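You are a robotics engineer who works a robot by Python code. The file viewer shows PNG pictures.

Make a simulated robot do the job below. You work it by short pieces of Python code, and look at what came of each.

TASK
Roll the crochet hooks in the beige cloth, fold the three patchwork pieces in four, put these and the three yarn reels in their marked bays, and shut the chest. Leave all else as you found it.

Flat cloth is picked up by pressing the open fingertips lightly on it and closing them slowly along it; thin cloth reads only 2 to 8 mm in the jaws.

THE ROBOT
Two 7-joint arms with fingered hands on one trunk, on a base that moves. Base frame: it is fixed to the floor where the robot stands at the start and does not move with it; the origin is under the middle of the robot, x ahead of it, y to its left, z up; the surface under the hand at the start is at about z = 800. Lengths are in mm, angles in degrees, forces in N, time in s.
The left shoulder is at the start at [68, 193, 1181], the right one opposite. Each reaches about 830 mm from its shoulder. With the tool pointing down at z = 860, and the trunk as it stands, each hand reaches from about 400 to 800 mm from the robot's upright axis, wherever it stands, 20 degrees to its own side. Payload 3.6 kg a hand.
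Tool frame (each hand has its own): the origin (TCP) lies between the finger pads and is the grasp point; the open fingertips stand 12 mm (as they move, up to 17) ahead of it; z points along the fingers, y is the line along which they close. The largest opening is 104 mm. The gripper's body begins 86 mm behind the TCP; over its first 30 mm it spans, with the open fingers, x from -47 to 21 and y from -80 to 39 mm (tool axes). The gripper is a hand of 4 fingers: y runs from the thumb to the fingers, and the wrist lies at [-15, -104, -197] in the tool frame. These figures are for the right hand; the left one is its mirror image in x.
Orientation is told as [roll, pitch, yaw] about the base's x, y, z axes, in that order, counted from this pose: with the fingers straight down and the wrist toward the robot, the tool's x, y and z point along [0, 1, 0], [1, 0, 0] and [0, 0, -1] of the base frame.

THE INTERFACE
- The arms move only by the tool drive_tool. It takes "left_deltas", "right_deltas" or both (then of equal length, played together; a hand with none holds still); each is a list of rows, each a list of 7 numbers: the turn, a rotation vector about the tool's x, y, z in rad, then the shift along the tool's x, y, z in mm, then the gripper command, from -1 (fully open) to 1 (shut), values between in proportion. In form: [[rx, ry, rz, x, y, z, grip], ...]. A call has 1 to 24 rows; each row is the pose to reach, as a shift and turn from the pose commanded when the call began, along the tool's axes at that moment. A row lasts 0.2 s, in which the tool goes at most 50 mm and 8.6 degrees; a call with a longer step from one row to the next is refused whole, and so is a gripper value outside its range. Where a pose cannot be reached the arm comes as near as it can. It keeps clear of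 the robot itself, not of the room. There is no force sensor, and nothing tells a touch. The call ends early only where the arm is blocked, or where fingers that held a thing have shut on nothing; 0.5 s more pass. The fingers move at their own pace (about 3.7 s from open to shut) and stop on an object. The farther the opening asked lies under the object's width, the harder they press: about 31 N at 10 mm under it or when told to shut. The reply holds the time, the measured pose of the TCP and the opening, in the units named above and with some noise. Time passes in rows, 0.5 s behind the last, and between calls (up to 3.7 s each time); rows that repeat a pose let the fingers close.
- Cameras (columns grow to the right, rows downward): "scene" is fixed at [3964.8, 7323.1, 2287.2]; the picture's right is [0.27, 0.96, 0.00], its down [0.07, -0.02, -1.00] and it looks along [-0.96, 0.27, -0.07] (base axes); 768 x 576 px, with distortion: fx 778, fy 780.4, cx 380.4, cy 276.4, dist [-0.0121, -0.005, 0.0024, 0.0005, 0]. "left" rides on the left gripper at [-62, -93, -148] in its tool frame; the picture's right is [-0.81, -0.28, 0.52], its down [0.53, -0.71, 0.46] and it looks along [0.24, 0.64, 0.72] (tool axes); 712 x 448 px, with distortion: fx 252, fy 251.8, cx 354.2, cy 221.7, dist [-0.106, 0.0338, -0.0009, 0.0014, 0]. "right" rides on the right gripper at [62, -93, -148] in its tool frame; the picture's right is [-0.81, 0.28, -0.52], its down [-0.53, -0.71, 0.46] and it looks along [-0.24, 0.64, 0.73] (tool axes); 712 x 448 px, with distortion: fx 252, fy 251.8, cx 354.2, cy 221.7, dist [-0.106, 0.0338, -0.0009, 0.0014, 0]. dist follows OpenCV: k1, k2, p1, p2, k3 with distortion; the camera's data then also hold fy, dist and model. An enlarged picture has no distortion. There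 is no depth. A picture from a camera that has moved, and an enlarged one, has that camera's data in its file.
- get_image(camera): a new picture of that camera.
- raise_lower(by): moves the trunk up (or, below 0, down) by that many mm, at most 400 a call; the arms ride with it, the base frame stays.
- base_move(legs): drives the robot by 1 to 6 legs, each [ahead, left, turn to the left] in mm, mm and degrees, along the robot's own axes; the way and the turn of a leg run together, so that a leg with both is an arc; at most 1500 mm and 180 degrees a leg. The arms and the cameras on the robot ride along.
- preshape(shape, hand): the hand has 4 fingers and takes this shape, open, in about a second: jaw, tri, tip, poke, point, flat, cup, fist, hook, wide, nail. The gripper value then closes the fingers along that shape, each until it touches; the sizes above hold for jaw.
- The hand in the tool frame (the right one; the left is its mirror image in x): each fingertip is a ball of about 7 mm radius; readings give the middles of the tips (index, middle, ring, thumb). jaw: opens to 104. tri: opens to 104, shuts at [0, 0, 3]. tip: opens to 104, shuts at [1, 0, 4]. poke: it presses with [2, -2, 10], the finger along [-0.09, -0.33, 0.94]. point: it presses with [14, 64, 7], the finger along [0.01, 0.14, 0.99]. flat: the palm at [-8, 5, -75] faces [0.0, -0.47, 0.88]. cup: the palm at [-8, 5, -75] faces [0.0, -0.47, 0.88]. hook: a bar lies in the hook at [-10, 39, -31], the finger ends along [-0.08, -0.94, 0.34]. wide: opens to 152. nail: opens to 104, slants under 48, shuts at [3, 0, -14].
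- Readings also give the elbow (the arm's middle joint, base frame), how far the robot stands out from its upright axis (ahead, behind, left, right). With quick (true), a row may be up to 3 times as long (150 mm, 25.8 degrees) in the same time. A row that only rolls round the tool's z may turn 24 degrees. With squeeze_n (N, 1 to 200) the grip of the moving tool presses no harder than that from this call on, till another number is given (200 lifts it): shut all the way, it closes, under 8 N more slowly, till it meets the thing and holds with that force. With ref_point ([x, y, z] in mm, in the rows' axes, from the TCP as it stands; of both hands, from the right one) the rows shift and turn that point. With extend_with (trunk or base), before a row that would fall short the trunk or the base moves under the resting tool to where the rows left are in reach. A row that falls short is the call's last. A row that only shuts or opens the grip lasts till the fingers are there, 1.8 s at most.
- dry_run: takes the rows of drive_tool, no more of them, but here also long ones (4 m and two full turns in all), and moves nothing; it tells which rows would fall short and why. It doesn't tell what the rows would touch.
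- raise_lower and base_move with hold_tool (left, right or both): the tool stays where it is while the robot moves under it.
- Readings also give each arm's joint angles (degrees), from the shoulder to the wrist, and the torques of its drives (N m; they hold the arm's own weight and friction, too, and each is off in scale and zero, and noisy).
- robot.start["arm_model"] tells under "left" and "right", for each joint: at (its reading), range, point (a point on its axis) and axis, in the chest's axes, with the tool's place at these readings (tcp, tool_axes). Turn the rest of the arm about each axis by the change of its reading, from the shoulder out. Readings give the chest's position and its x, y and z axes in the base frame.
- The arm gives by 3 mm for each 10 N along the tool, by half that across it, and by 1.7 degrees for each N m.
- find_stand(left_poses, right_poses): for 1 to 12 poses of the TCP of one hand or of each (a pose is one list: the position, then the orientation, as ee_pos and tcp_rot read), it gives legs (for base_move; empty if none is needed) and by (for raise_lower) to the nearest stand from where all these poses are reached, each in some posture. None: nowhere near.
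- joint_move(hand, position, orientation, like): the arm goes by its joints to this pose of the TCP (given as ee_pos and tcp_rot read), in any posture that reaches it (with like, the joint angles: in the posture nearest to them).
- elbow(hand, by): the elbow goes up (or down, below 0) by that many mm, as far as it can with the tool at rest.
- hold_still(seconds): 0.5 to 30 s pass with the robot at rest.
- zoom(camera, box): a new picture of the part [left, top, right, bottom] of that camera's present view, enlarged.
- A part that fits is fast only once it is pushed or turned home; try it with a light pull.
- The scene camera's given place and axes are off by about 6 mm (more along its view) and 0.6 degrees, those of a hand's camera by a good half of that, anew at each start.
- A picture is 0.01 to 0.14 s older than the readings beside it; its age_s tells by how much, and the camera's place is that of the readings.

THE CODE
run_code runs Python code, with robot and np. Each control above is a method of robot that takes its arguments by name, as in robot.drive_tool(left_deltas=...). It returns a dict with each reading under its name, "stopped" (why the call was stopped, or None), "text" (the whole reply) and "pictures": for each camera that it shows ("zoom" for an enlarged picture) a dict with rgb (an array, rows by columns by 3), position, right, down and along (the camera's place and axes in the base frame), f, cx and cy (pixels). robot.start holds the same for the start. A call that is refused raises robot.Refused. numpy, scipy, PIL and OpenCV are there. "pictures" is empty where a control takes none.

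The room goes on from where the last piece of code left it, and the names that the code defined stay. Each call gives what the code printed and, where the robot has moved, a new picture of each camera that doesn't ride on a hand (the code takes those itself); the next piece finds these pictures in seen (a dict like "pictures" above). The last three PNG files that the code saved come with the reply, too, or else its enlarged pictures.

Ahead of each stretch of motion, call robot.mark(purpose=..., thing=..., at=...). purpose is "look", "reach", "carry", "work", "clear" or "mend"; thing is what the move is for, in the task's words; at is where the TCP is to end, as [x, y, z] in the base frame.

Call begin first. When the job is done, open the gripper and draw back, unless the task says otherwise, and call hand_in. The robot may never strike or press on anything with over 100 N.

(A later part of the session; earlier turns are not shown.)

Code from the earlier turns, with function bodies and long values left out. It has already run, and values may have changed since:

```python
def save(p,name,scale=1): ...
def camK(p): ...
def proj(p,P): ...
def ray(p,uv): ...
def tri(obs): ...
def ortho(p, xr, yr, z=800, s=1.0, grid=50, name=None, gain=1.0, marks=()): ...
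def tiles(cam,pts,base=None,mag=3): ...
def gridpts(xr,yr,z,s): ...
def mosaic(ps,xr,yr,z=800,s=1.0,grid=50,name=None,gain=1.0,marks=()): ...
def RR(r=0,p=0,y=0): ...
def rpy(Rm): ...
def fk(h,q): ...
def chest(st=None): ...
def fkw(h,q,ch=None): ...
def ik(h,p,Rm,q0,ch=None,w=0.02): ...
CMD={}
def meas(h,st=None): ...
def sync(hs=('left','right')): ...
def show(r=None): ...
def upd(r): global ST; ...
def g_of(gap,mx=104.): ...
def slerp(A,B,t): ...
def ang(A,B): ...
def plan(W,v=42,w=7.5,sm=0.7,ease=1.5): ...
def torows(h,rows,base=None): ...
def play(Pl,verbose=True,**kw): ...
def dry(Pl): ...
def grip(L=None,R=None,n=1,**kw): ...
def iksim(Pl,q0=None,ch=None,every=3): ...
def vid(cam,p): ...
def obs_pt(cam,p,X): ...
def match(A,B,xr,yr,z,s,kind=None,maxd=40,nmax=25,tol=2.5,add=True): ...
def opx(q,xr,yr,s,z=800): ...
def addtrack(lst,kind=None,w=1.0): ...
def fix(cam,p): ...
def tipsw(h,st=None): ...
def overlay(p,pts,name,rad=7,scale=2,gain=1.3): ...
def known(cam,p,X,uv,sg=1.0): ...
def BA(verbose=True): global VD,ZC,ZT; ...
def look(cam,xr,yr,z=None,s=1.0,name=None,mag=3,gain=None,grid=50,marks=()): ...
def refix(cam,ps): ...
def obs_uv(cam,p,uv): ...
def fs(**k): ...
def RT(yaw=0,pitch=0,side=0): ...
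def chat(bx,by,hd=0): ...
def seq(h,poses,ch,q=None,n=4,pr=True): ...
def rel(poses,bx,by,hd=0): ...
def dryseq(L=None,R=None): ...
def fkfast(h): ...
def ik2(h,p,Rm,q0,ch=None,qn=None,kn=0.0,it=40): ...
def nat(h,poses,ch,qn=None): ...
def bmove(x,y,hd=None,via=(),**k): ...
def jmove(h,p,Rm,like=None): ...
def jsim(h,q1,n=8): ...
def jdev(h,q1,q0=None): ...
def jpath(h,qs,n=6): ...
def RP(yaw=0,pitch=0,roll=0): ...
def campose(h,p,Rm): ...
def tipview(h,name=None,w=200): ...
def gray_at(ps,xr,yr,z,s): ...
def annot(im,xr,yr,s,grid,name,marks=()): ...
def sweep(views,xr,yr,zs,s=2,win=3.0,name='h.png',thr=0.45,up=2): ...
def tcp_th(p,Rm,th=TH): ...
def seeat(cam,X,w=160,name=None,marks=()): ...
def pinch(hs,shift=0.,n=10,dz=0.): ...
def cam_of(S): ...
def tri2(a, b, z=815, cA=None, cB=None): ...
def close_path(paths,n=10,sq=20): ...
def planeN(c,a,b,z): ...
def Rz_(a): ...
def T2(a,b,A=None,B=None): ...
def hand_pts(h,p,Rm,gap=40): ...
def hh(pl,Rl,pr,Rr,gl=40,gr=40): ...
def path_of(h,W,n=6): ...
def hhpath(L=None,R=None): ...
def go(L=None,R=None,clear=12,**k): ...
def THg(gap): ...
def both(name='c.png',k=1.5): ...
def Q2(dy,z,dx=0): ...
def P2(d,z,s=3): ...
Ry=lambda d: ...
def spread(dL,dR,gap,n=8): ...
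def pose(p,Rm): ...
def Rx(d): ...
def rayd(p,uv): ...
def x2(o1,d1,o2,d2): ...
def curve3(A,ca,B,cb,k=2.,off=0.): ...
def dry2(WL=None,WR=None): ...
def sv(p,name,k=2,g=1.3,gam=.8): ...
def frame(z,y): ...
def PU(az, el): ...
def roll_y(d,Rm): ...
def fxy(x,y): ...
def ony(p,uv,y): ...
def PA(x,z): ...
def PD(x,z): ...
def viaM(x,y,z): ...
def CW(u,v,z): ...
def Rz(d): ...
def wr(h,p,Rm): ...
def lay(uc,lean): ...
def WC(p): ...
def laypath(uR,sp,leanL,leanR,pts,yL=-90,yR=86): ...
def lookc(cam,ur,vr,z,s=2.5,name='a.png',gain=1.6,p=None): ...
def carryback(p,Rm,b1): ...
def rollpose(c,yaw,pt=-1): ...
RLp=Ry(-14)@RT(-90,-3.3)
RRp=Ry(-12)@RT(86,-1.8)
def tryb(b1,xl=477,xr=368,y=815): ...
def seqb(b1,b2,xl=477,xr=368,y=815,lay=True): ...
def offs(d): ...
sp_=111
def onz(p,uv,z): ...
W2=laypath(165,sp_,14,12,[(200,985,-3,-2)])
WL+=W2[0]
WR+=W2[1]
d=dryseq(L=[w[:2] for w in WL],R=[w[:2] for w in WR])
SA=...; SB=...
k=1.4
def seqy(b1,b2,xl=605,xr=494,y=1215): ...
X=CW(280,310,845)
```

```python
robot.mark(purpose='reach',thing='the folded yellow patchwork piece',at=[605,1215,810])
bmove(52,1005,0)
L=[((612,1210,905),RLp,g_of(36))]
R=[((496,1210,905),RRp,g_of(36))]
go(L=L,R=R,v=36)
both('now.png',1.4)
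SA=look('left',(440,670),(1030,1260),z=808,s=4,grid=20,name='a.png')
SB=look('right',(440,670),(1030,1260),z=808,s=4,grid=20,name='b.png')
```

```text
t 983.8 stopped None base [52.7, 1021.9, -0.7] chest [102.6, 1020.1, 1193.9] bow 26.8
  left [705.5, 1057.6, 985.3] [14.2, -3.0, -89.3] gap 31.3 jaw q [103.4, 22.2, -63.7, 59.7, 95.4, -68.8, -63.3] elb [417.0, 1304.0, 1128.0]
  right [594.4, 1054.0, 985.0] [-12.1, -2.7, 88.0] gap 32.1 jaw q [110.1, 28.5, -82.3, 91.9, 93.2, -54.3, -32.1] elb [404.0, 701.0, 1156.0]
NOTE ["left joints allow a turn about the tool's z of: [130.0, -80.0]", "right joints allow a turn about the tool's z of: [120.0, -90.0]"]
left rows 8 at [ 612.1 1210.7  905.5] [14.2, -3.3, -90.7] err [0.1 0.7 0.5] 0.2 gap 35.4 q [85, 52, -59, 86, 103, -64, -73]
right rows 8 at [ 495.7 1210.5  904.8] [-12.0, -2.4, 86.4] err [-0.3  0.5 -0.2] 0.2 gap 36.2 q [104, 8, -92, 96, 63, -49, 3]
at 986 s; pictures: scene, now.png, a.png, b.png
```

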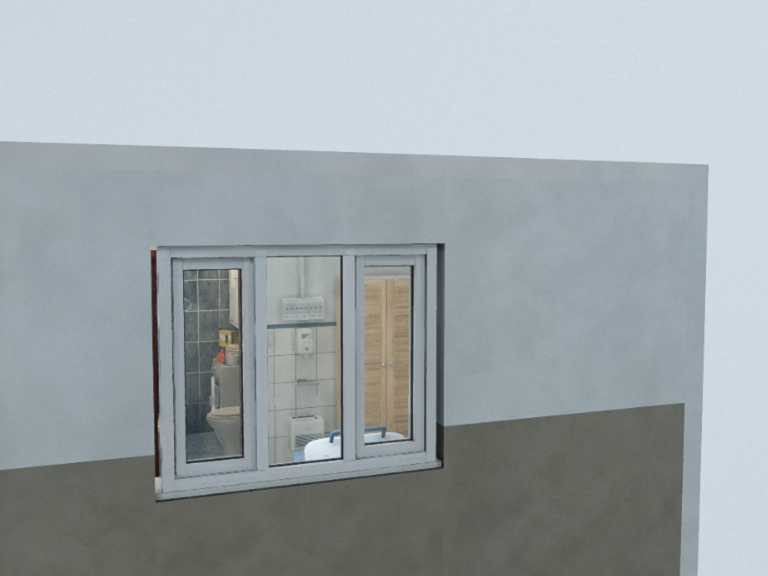

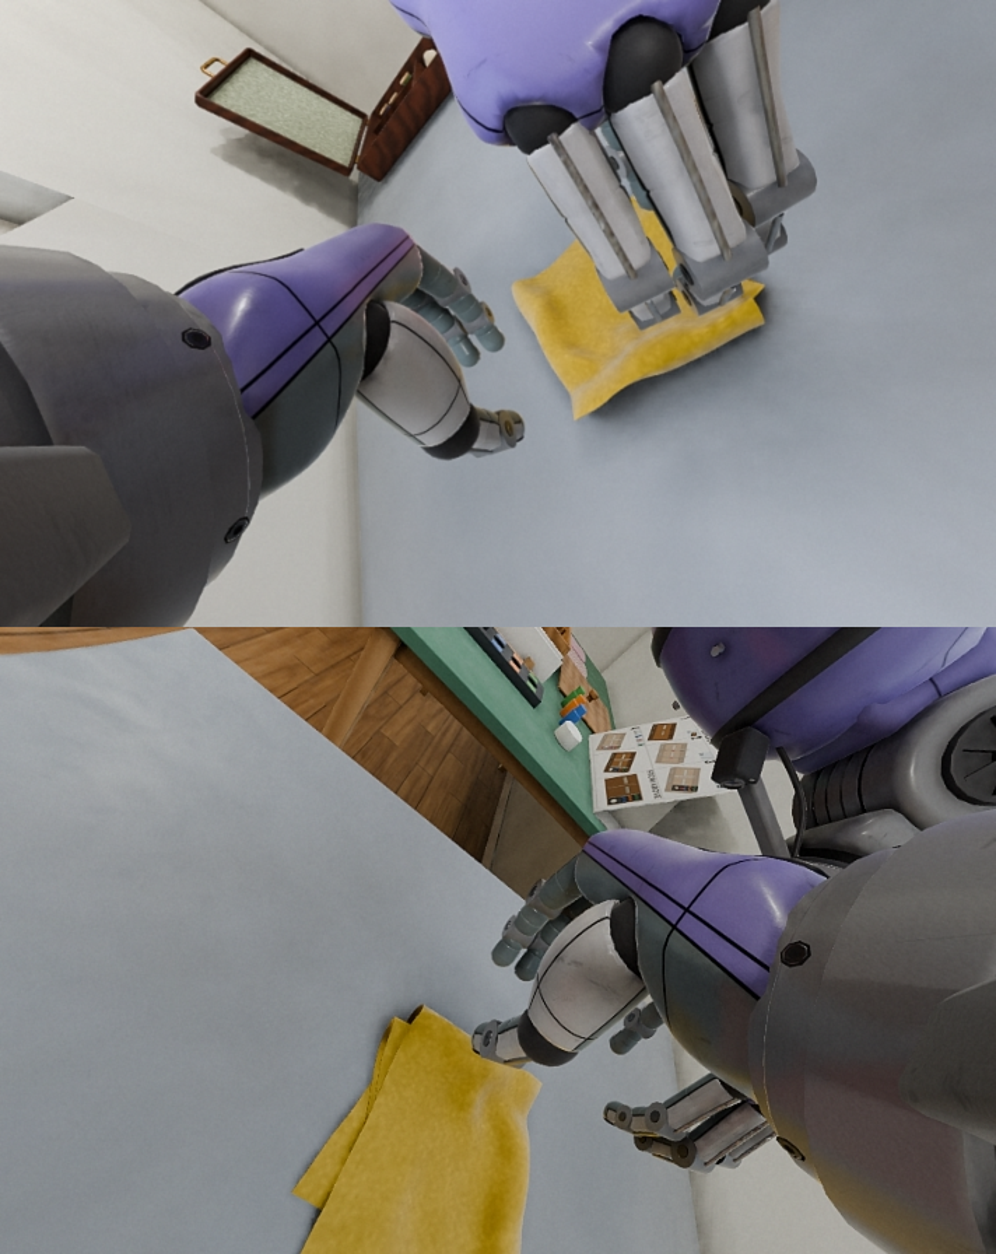

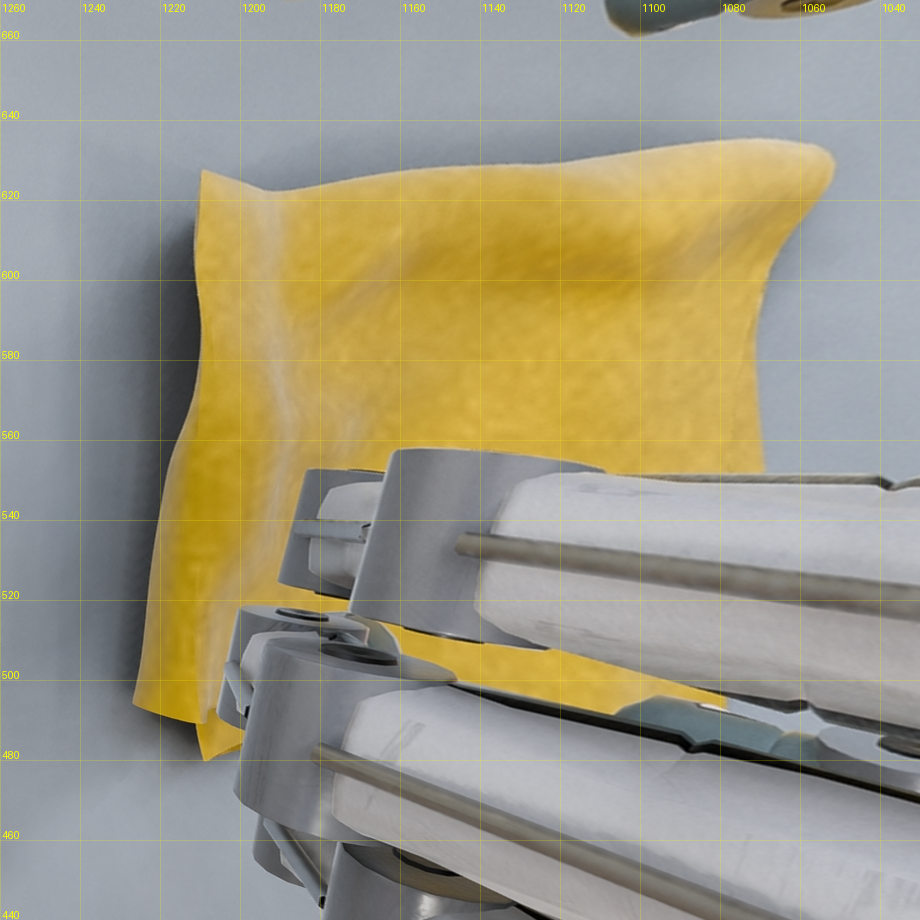

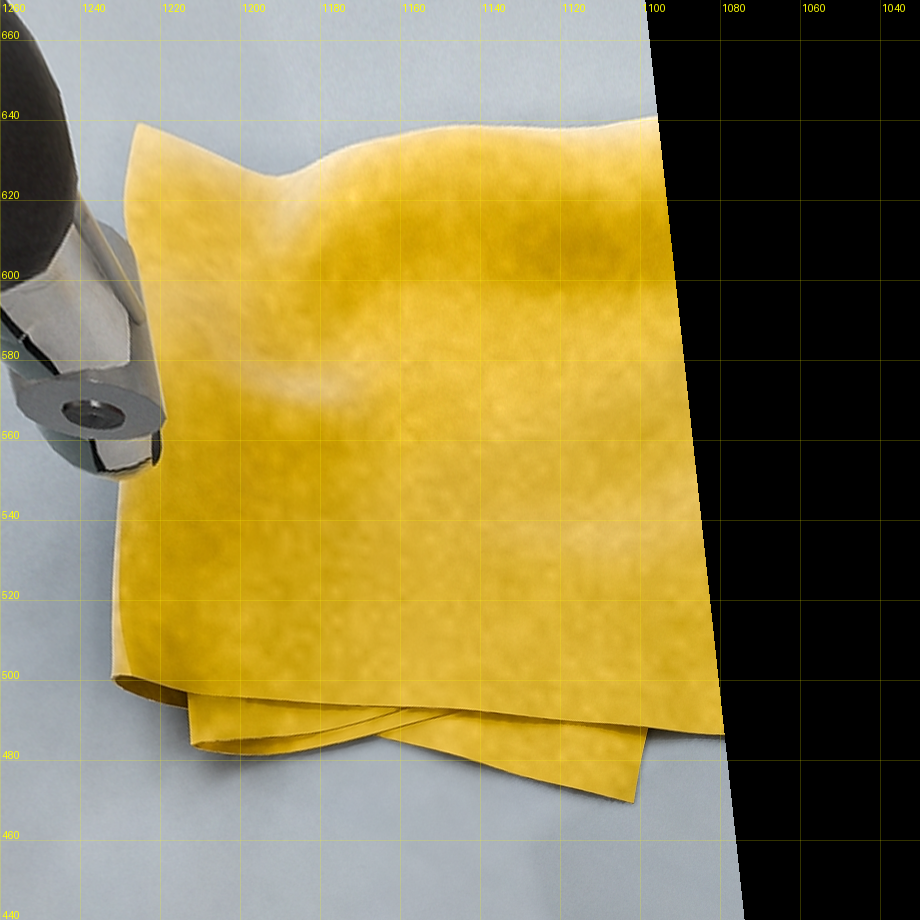

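```python
L=[((608,1213,842),RLp,g_of(36)),((608,1213,810.3),RLp,g_of(36))]
R=[((503,1214.5,842),RRp,g_of(40)),((503,1214.5,810.3),RRp,g_of(40))]
robot.mark(purpose='reach',thing='the folded yellow patchwork piece',at=[608,1213,810])
go(L=L,R=R,v=16)
print(tipsw('left').round(1),tipsw('right').round(1))
A=seeat('left',np.array([560,1210,808.]),w=330,name='a.png'); B=seeat('right',np.array([530,1205,808.]),w=260,name='b.png')
```

```text
hand clearance 27
NOTE ["left joints allow a turn about the tool's z of: [120.0, -40.0]", "right joints allow a turn about the tool's z of: [120.0, -70.0]"]
left rows 8 at [ 607.6 1213.   813.6] [14.4, -3.3, -90.6] err [-0.4  0.   3.3] 0.4 gap 35.9 q [76, 48, -59, 78, 102, -58, -83]
right rows 8 at [ 502.  1215.4  814.4] [-12.1, -2.3, 86.4] err [-1.   0.9  4.1] 0.3 gap 40.5 q [95, 5, -97, 85, 57, -40, -1]
[[ 603.1 1187.9  809.9]
 [ 619.2 1187.8  813.8]
 [ 633.7 1187.7  821.1]
 [ 609.4 1238.4  809.4]] [[ 498.1 1242.9  810.9]
 [ 515.8 1242.1  814.3]
 [ 531.5 1240.8  821.3]
 [ 501.7 1187.4  810.5]]
at 988 s; pictures: scene, a.png, b.png
```

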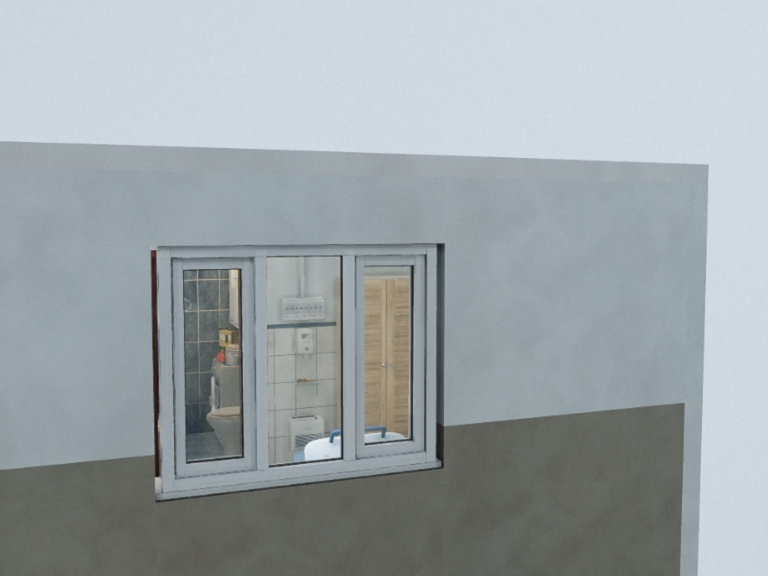

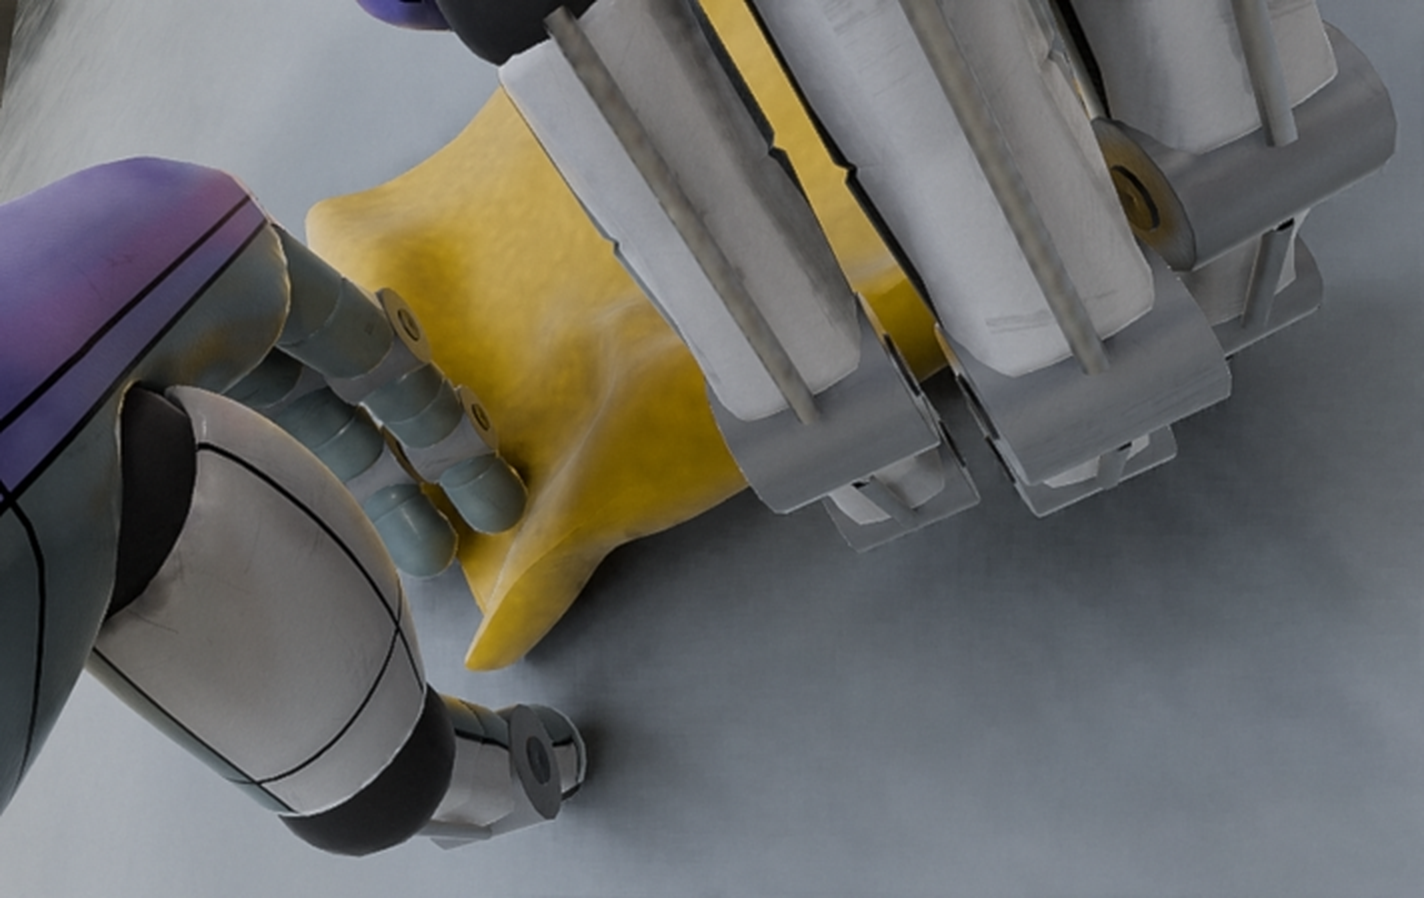

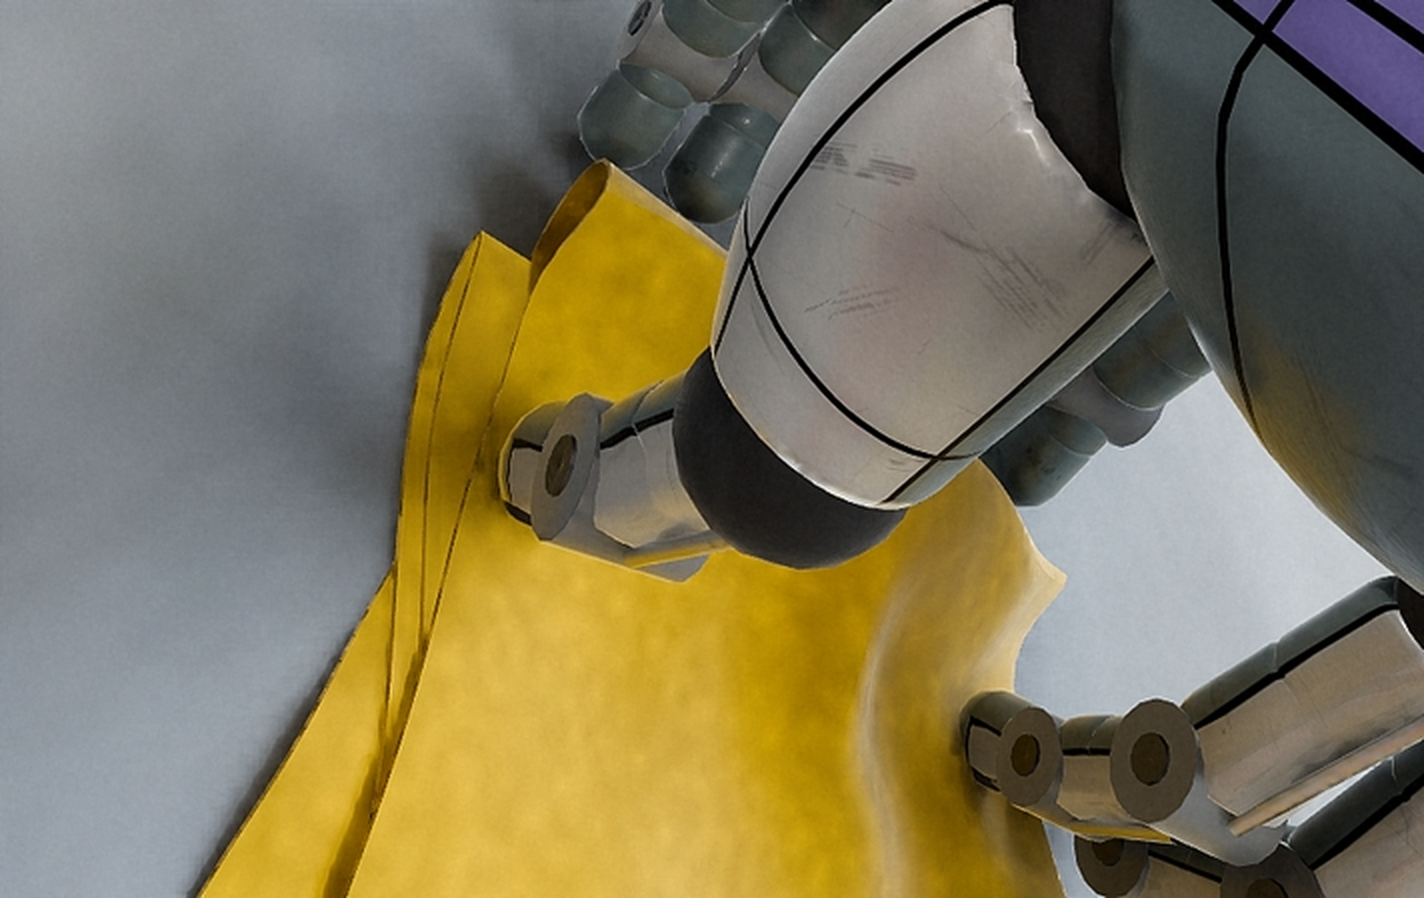

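```python
close_path({'left':((607,1197.5,810.3),None),'right':((503.5,1192.5,810.3),None)},n=11,sq=25)
A=seeat('left',np.array([560,1195,808.]),w=330,name='a.png'); B=seeat('right',np.array([530,1195,808.]),w=260,name='b.png')
```

```text
left [607.9, 1197.4, 815.3] gap 2.2 [[-11.7, 6.8, 3.3], [9.8, 3.1, 0.9], [28.5, 5.2, 0.6], [0.0, 3.1, -1.8]]
right [503.1, 1193.8, 813.1] gap 7.6 [[3.8, 11.8, 4.2], [-12.3, 10.3, 3.3], [-28.0, 5.5, 1.0], [0.4, 0.6, -2.0]]
at 991 s; pictures: scene, a.png, b.png
```

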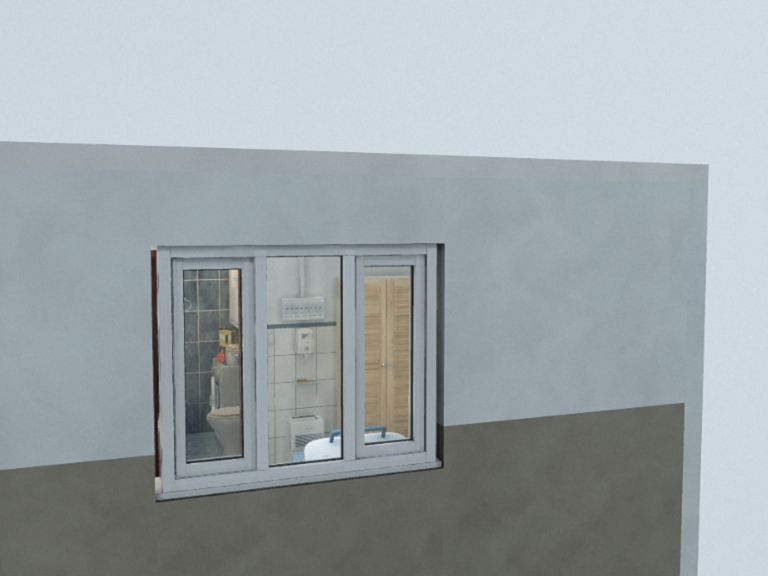

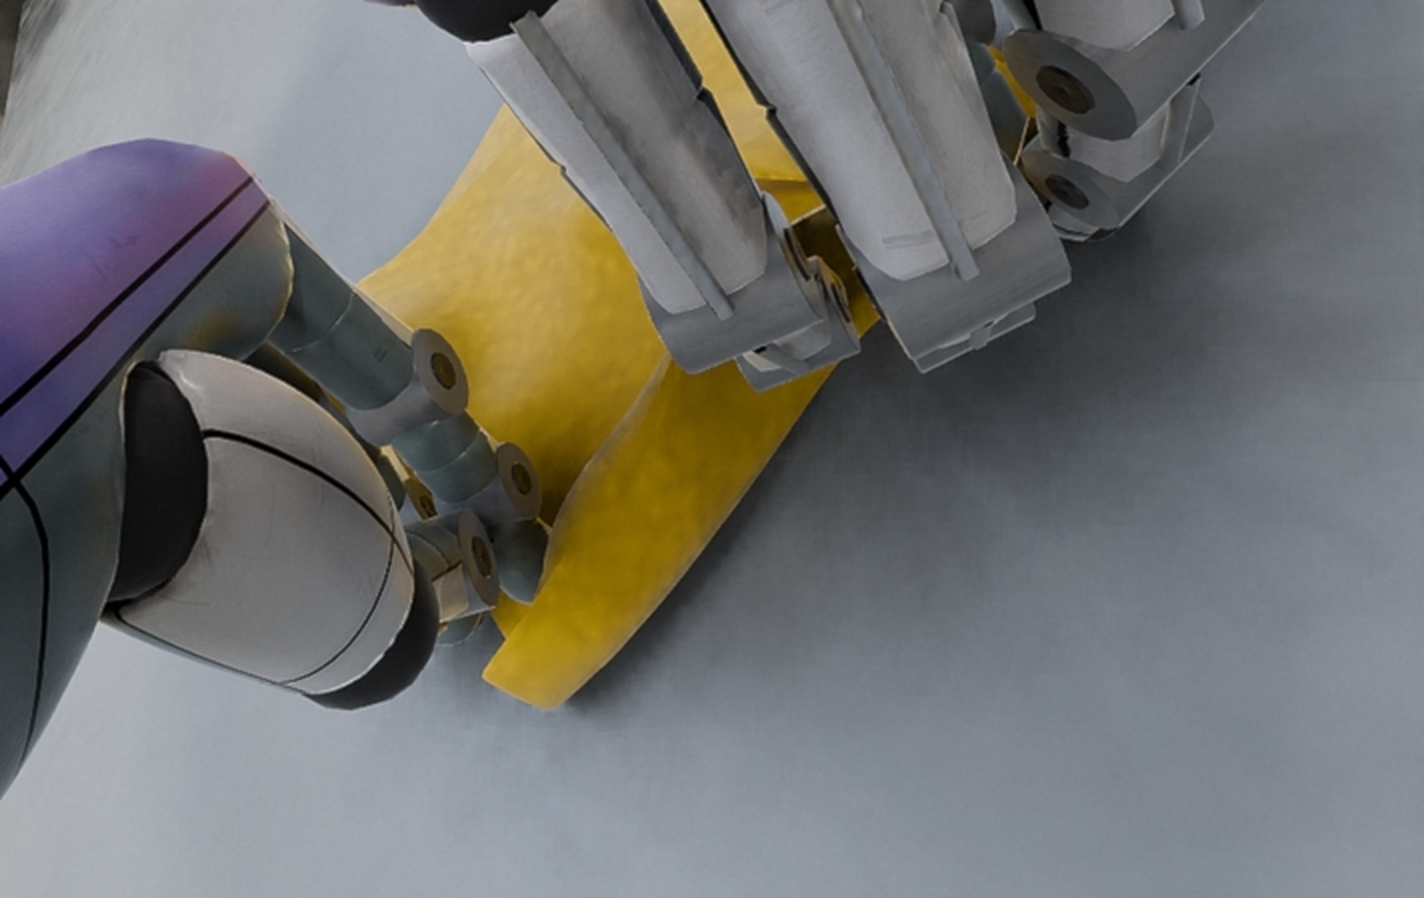

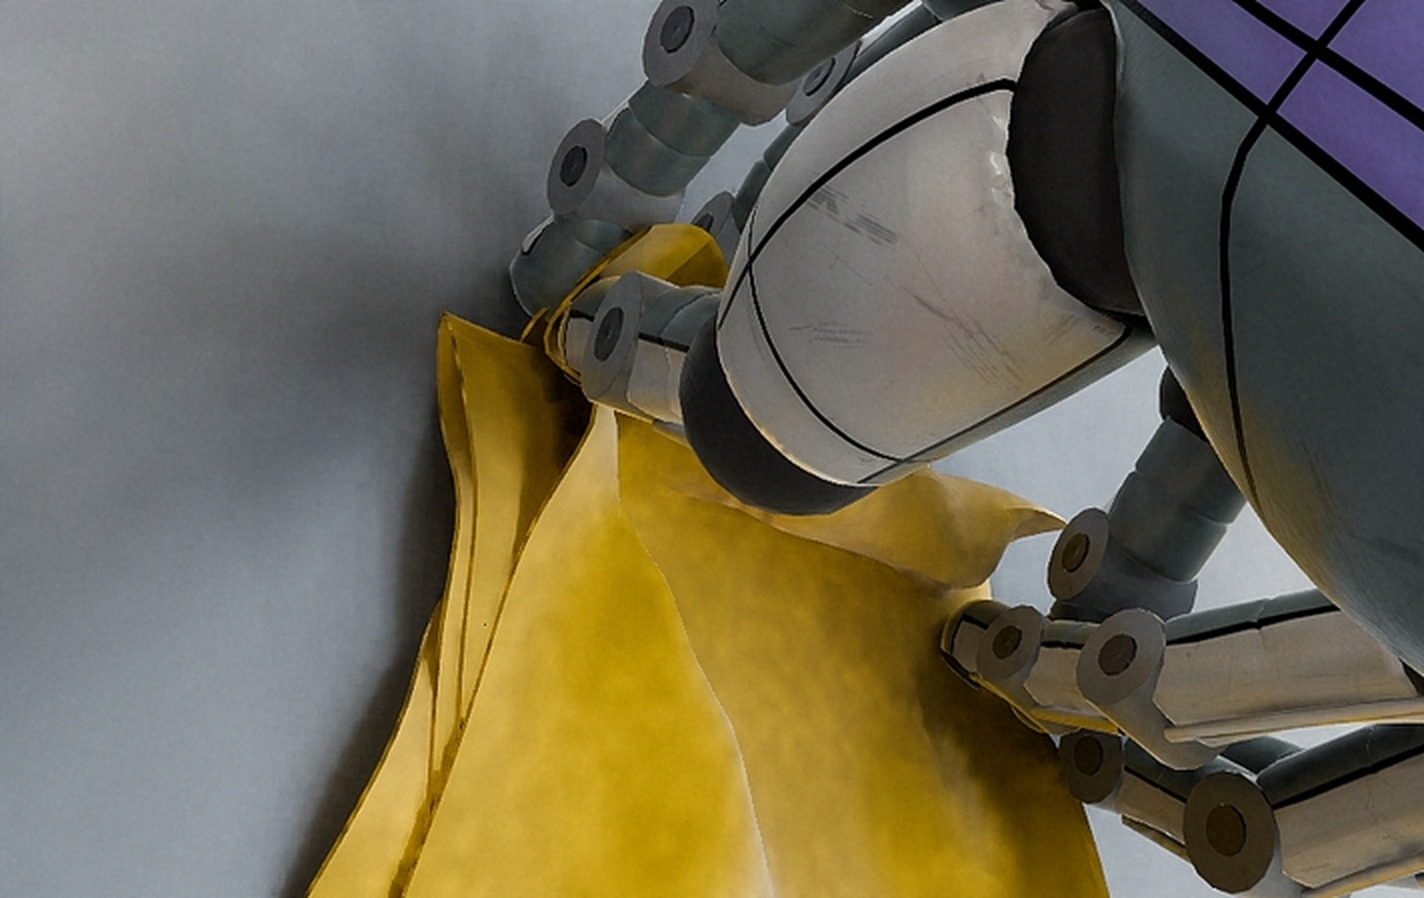

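```python
both('now.png',1.4)
SA=look('left',(440,670),(1030,1260),z=808,s=4,grid=20,name='a.png')
SB=look('right',(440,670),(1030,1260),z=808,s=4,grid=20,name='b.png')
print(tipsw('left').round(1),tipsw('right').round(1))
```

```text
[[ 597.3 1190.3  809.6]
 [ 617.6 1194.3  817.1]
 [ 635.6 1192.4  822.1]
 [ 607.4 1194.4  817.2]] [[ 501.  1206.   808.8]
 [ 516.4 1203.3  813. ]
 [ 531.  1197.4  818.3]
 [ 502.3 1194.4  815. ]]
at 991 s; pictures: now.png, a.png, b.png
```

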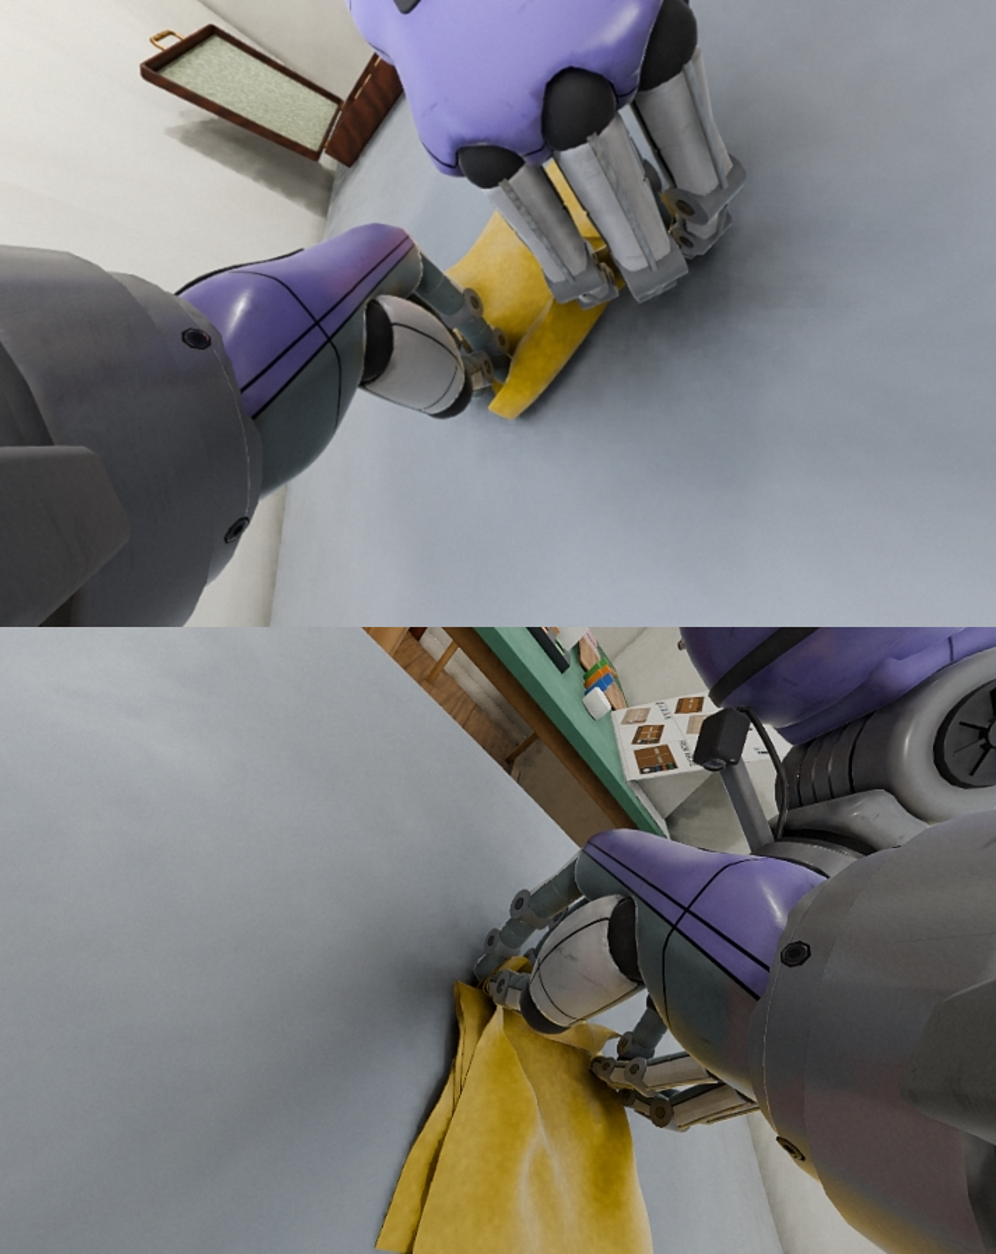

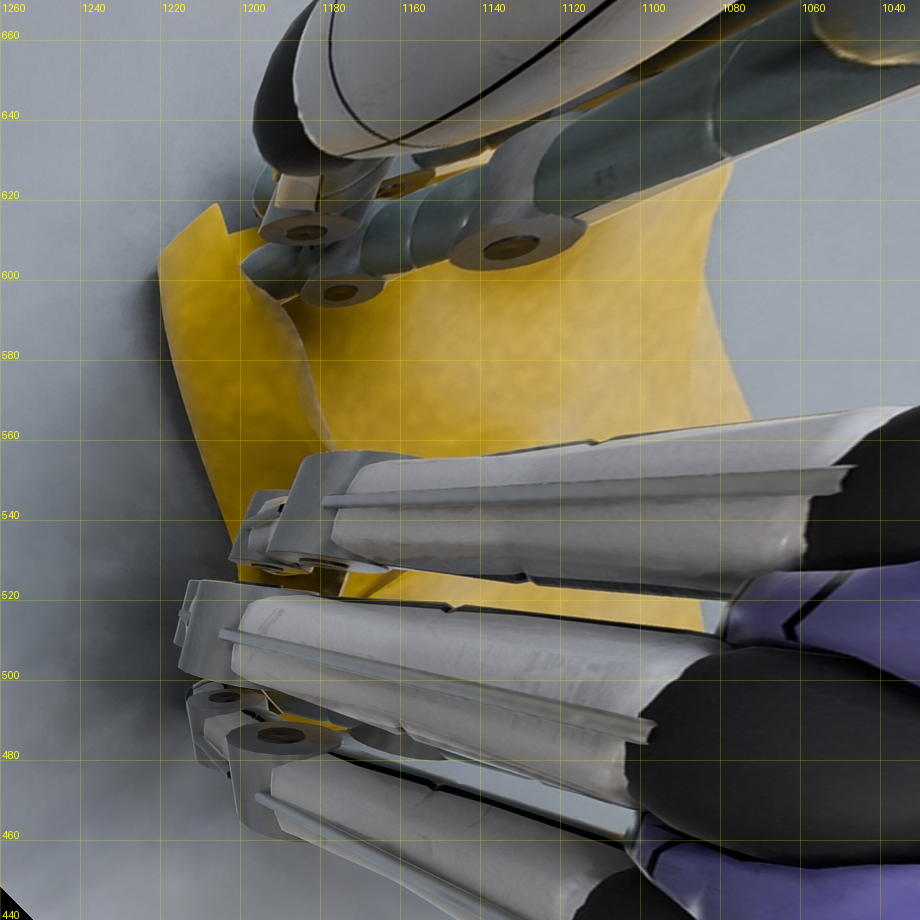

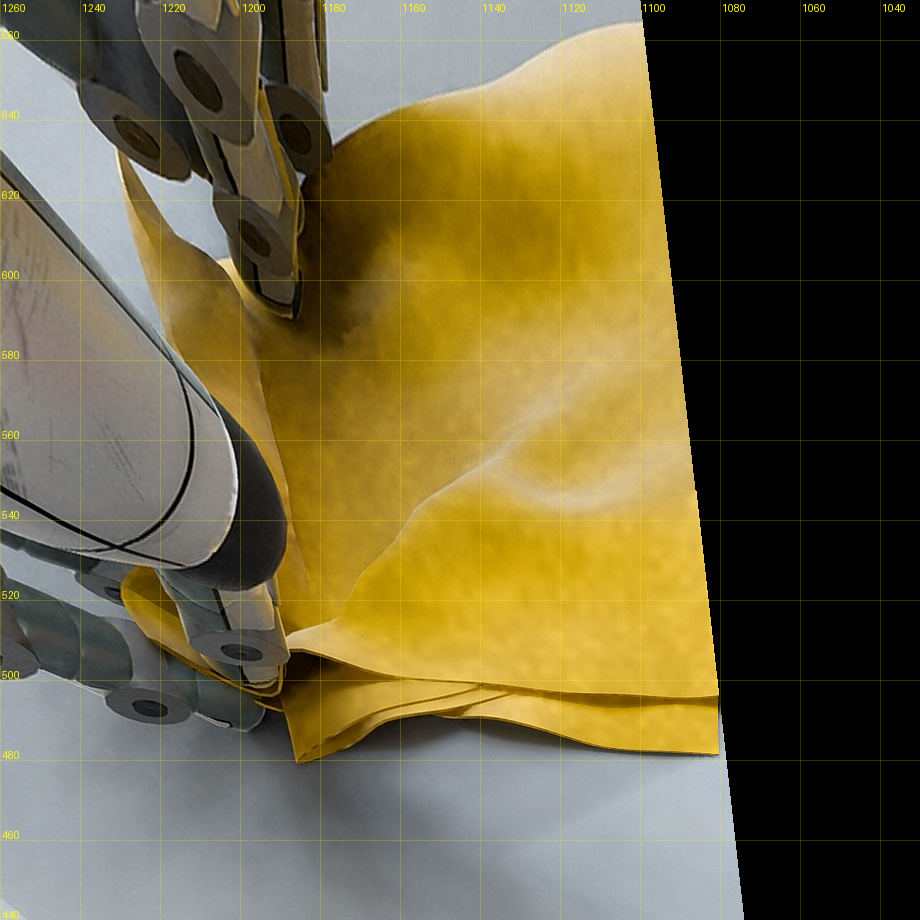

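```python
robot.mark(purpose='mend',thing='the folded yellow patchwork piece',at=[600,1205,900])
pl=CMD['left'][0].copy()
go(L=[(pl,RLp,None),(pl,RLp,None)],R=[((504,1192,820),RRp,None),((515,1188,824),RRp,None)],v=6,clear=8)
grip(R=g_of(24),n=3)
go(L=[((612,1197,845),RLp,None),((606,1200,905),RLp,g_of(34))],R=[((508,1190,850),RRp,g_of(30)),((490,1186,905),RRp,g_of(34))],v=18,clear=8)
both('now.png',1.4)
SA=look('left',(440,670),(1030,1260),z=808,s=4,grid=20,name='a.png')
SB=look('right',(440,670),(1030,1260),z=808,s=4,grid=20,name='b.png')
```

```text
hand clearance 13
NOTE ["left joints allow a turn about the tool's z of: [130.0, -90.0]", "right joints allow a turn about the tool's z of: [130.0, -80.0]"]
left rows 6 at [ 607.1 1196.6  813.2] [14.2, -3.5, -90.6] err [ 0.1 -0.9  2.9] 0.4 gap 0.0 q [76, 47, -60, 80, 100, -57, -80]
right rows 6 at [ 515.  1188.1  824.5] [-12.1, -2.5, 86.4] err [0.  0.1 0.5] 0.2 gap 1.6 q [97, 9, -97, 88, 61, -39, -4]
NOTE ["right joints allow a turn about the tool's z of: [130.0, -80.0]"]
right rows 3 at [ 514.9 1188.   824.3] [-12.0, -2.5, 86.4] err [-0.1  0.   0.3] 0.1 gap 24.0 q [97, 9, -97, 88, 61, -39, -4]
hand clearance 15
NOTE ["left joints allow a turn about the tool's z of: [130.0, -90.0]", "right joints allow a turn about the tool's z of: [100.0, -110.0]"]
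left rows 7 at [ 605.5 1200.1  904.8] [14.2, -3.3, -90.7] err [-0.5  0.1 -0.2] 0.2 gap 31.3 q [84, 52, -58, 88, 101, -64, -70]
right rows 7 at [ 489.8 1186.3  904.8] [-12.0, -2.5, 86.4] err [-0.2  0.3 -0.2] 0.1 gap 34.0 q [104, 12, -92, 101, 62, -49, 4]
at 996 s; pictures: scene, now.png, a.png, b.png
```

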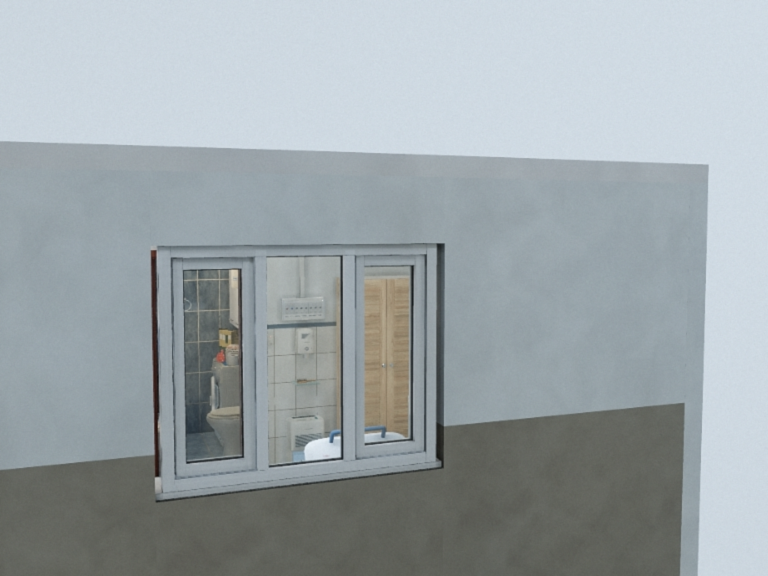

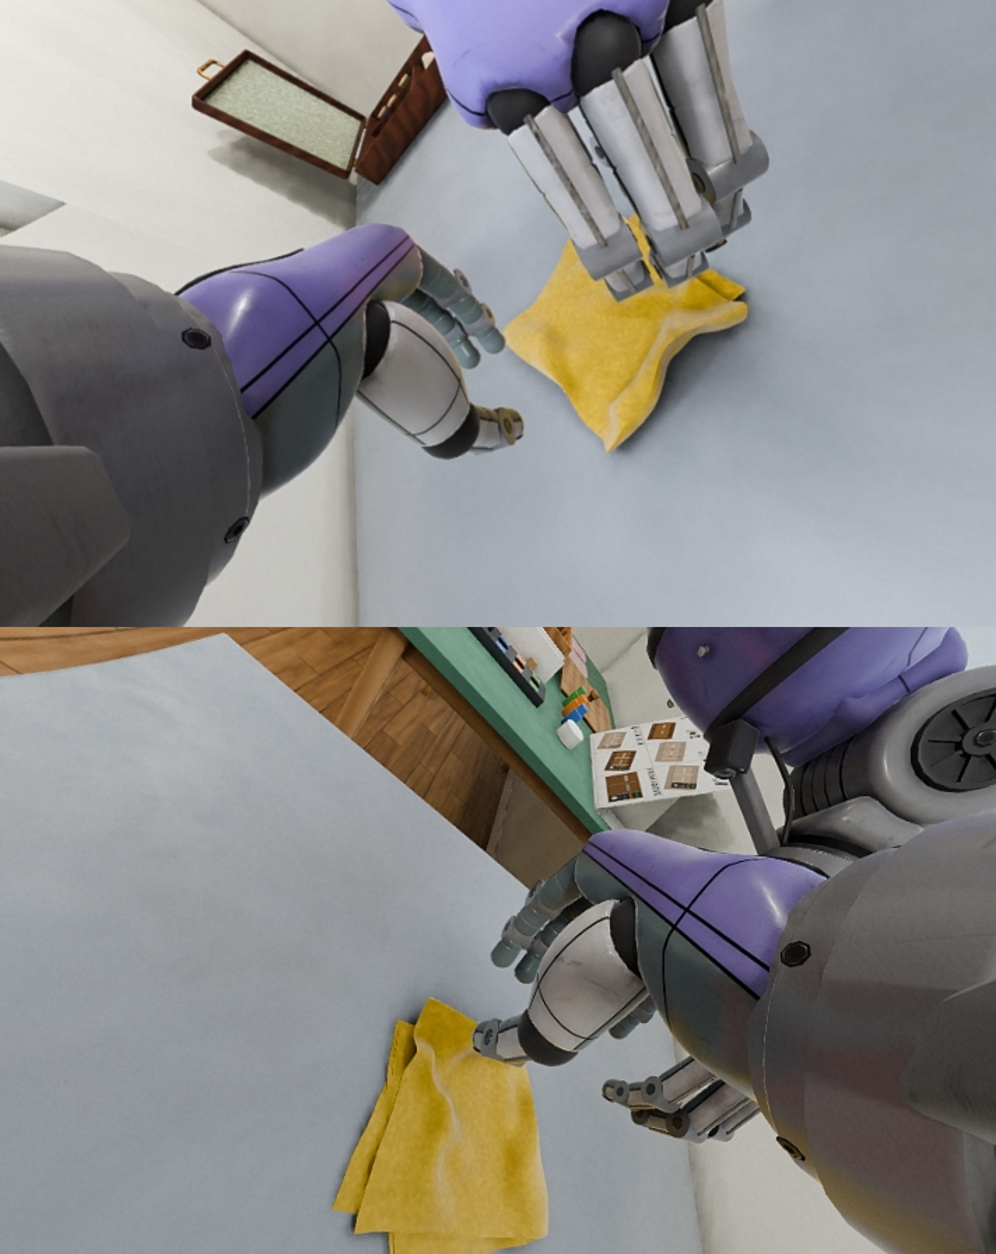

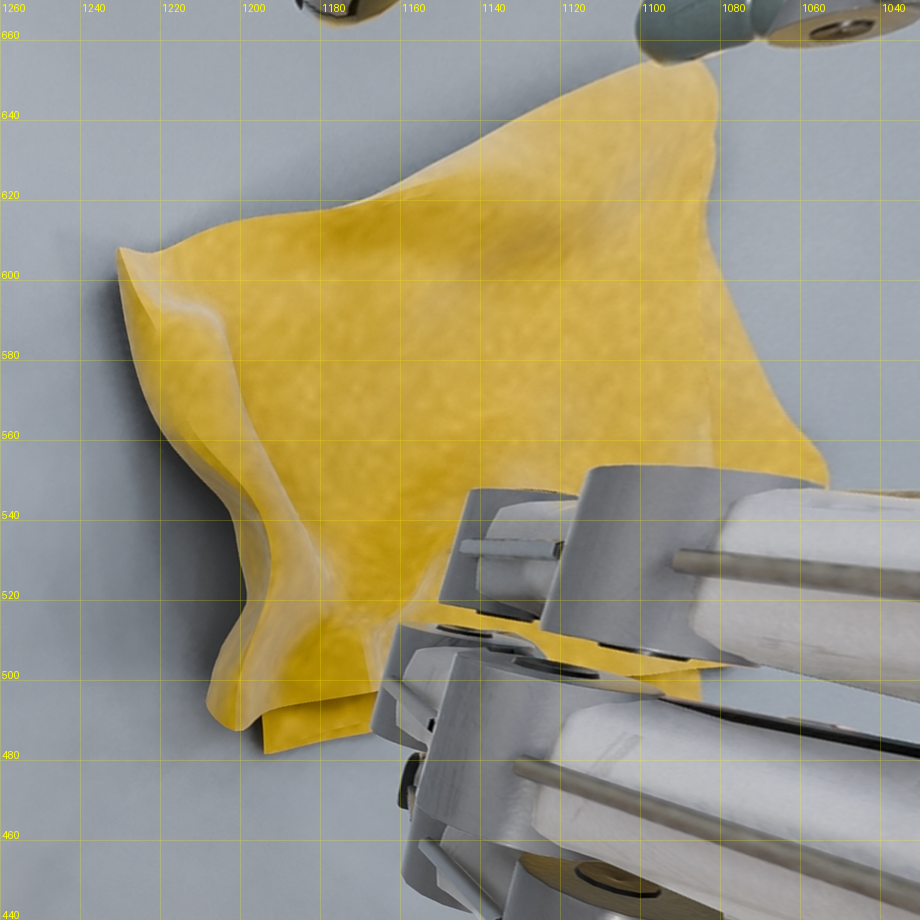

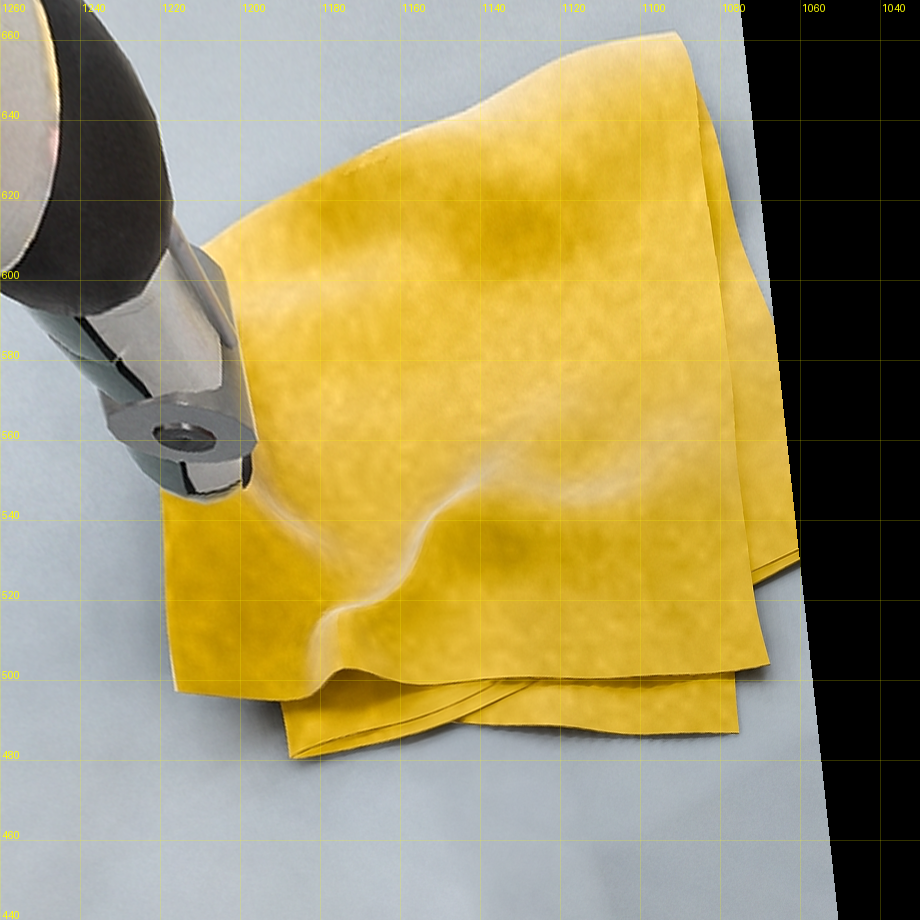

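```python
A=seeat('left',np.array([495,1190,808.]),w=110,name='a.png'); B=seeat('right',np.array([495,1190,808.]),w=110,name='b.png')
C=seeat('left',np.array([590,1215,812.]),w=130,name='c.png')
```

```text
at 996 s; pictures: a.png, b.png, c.png
```

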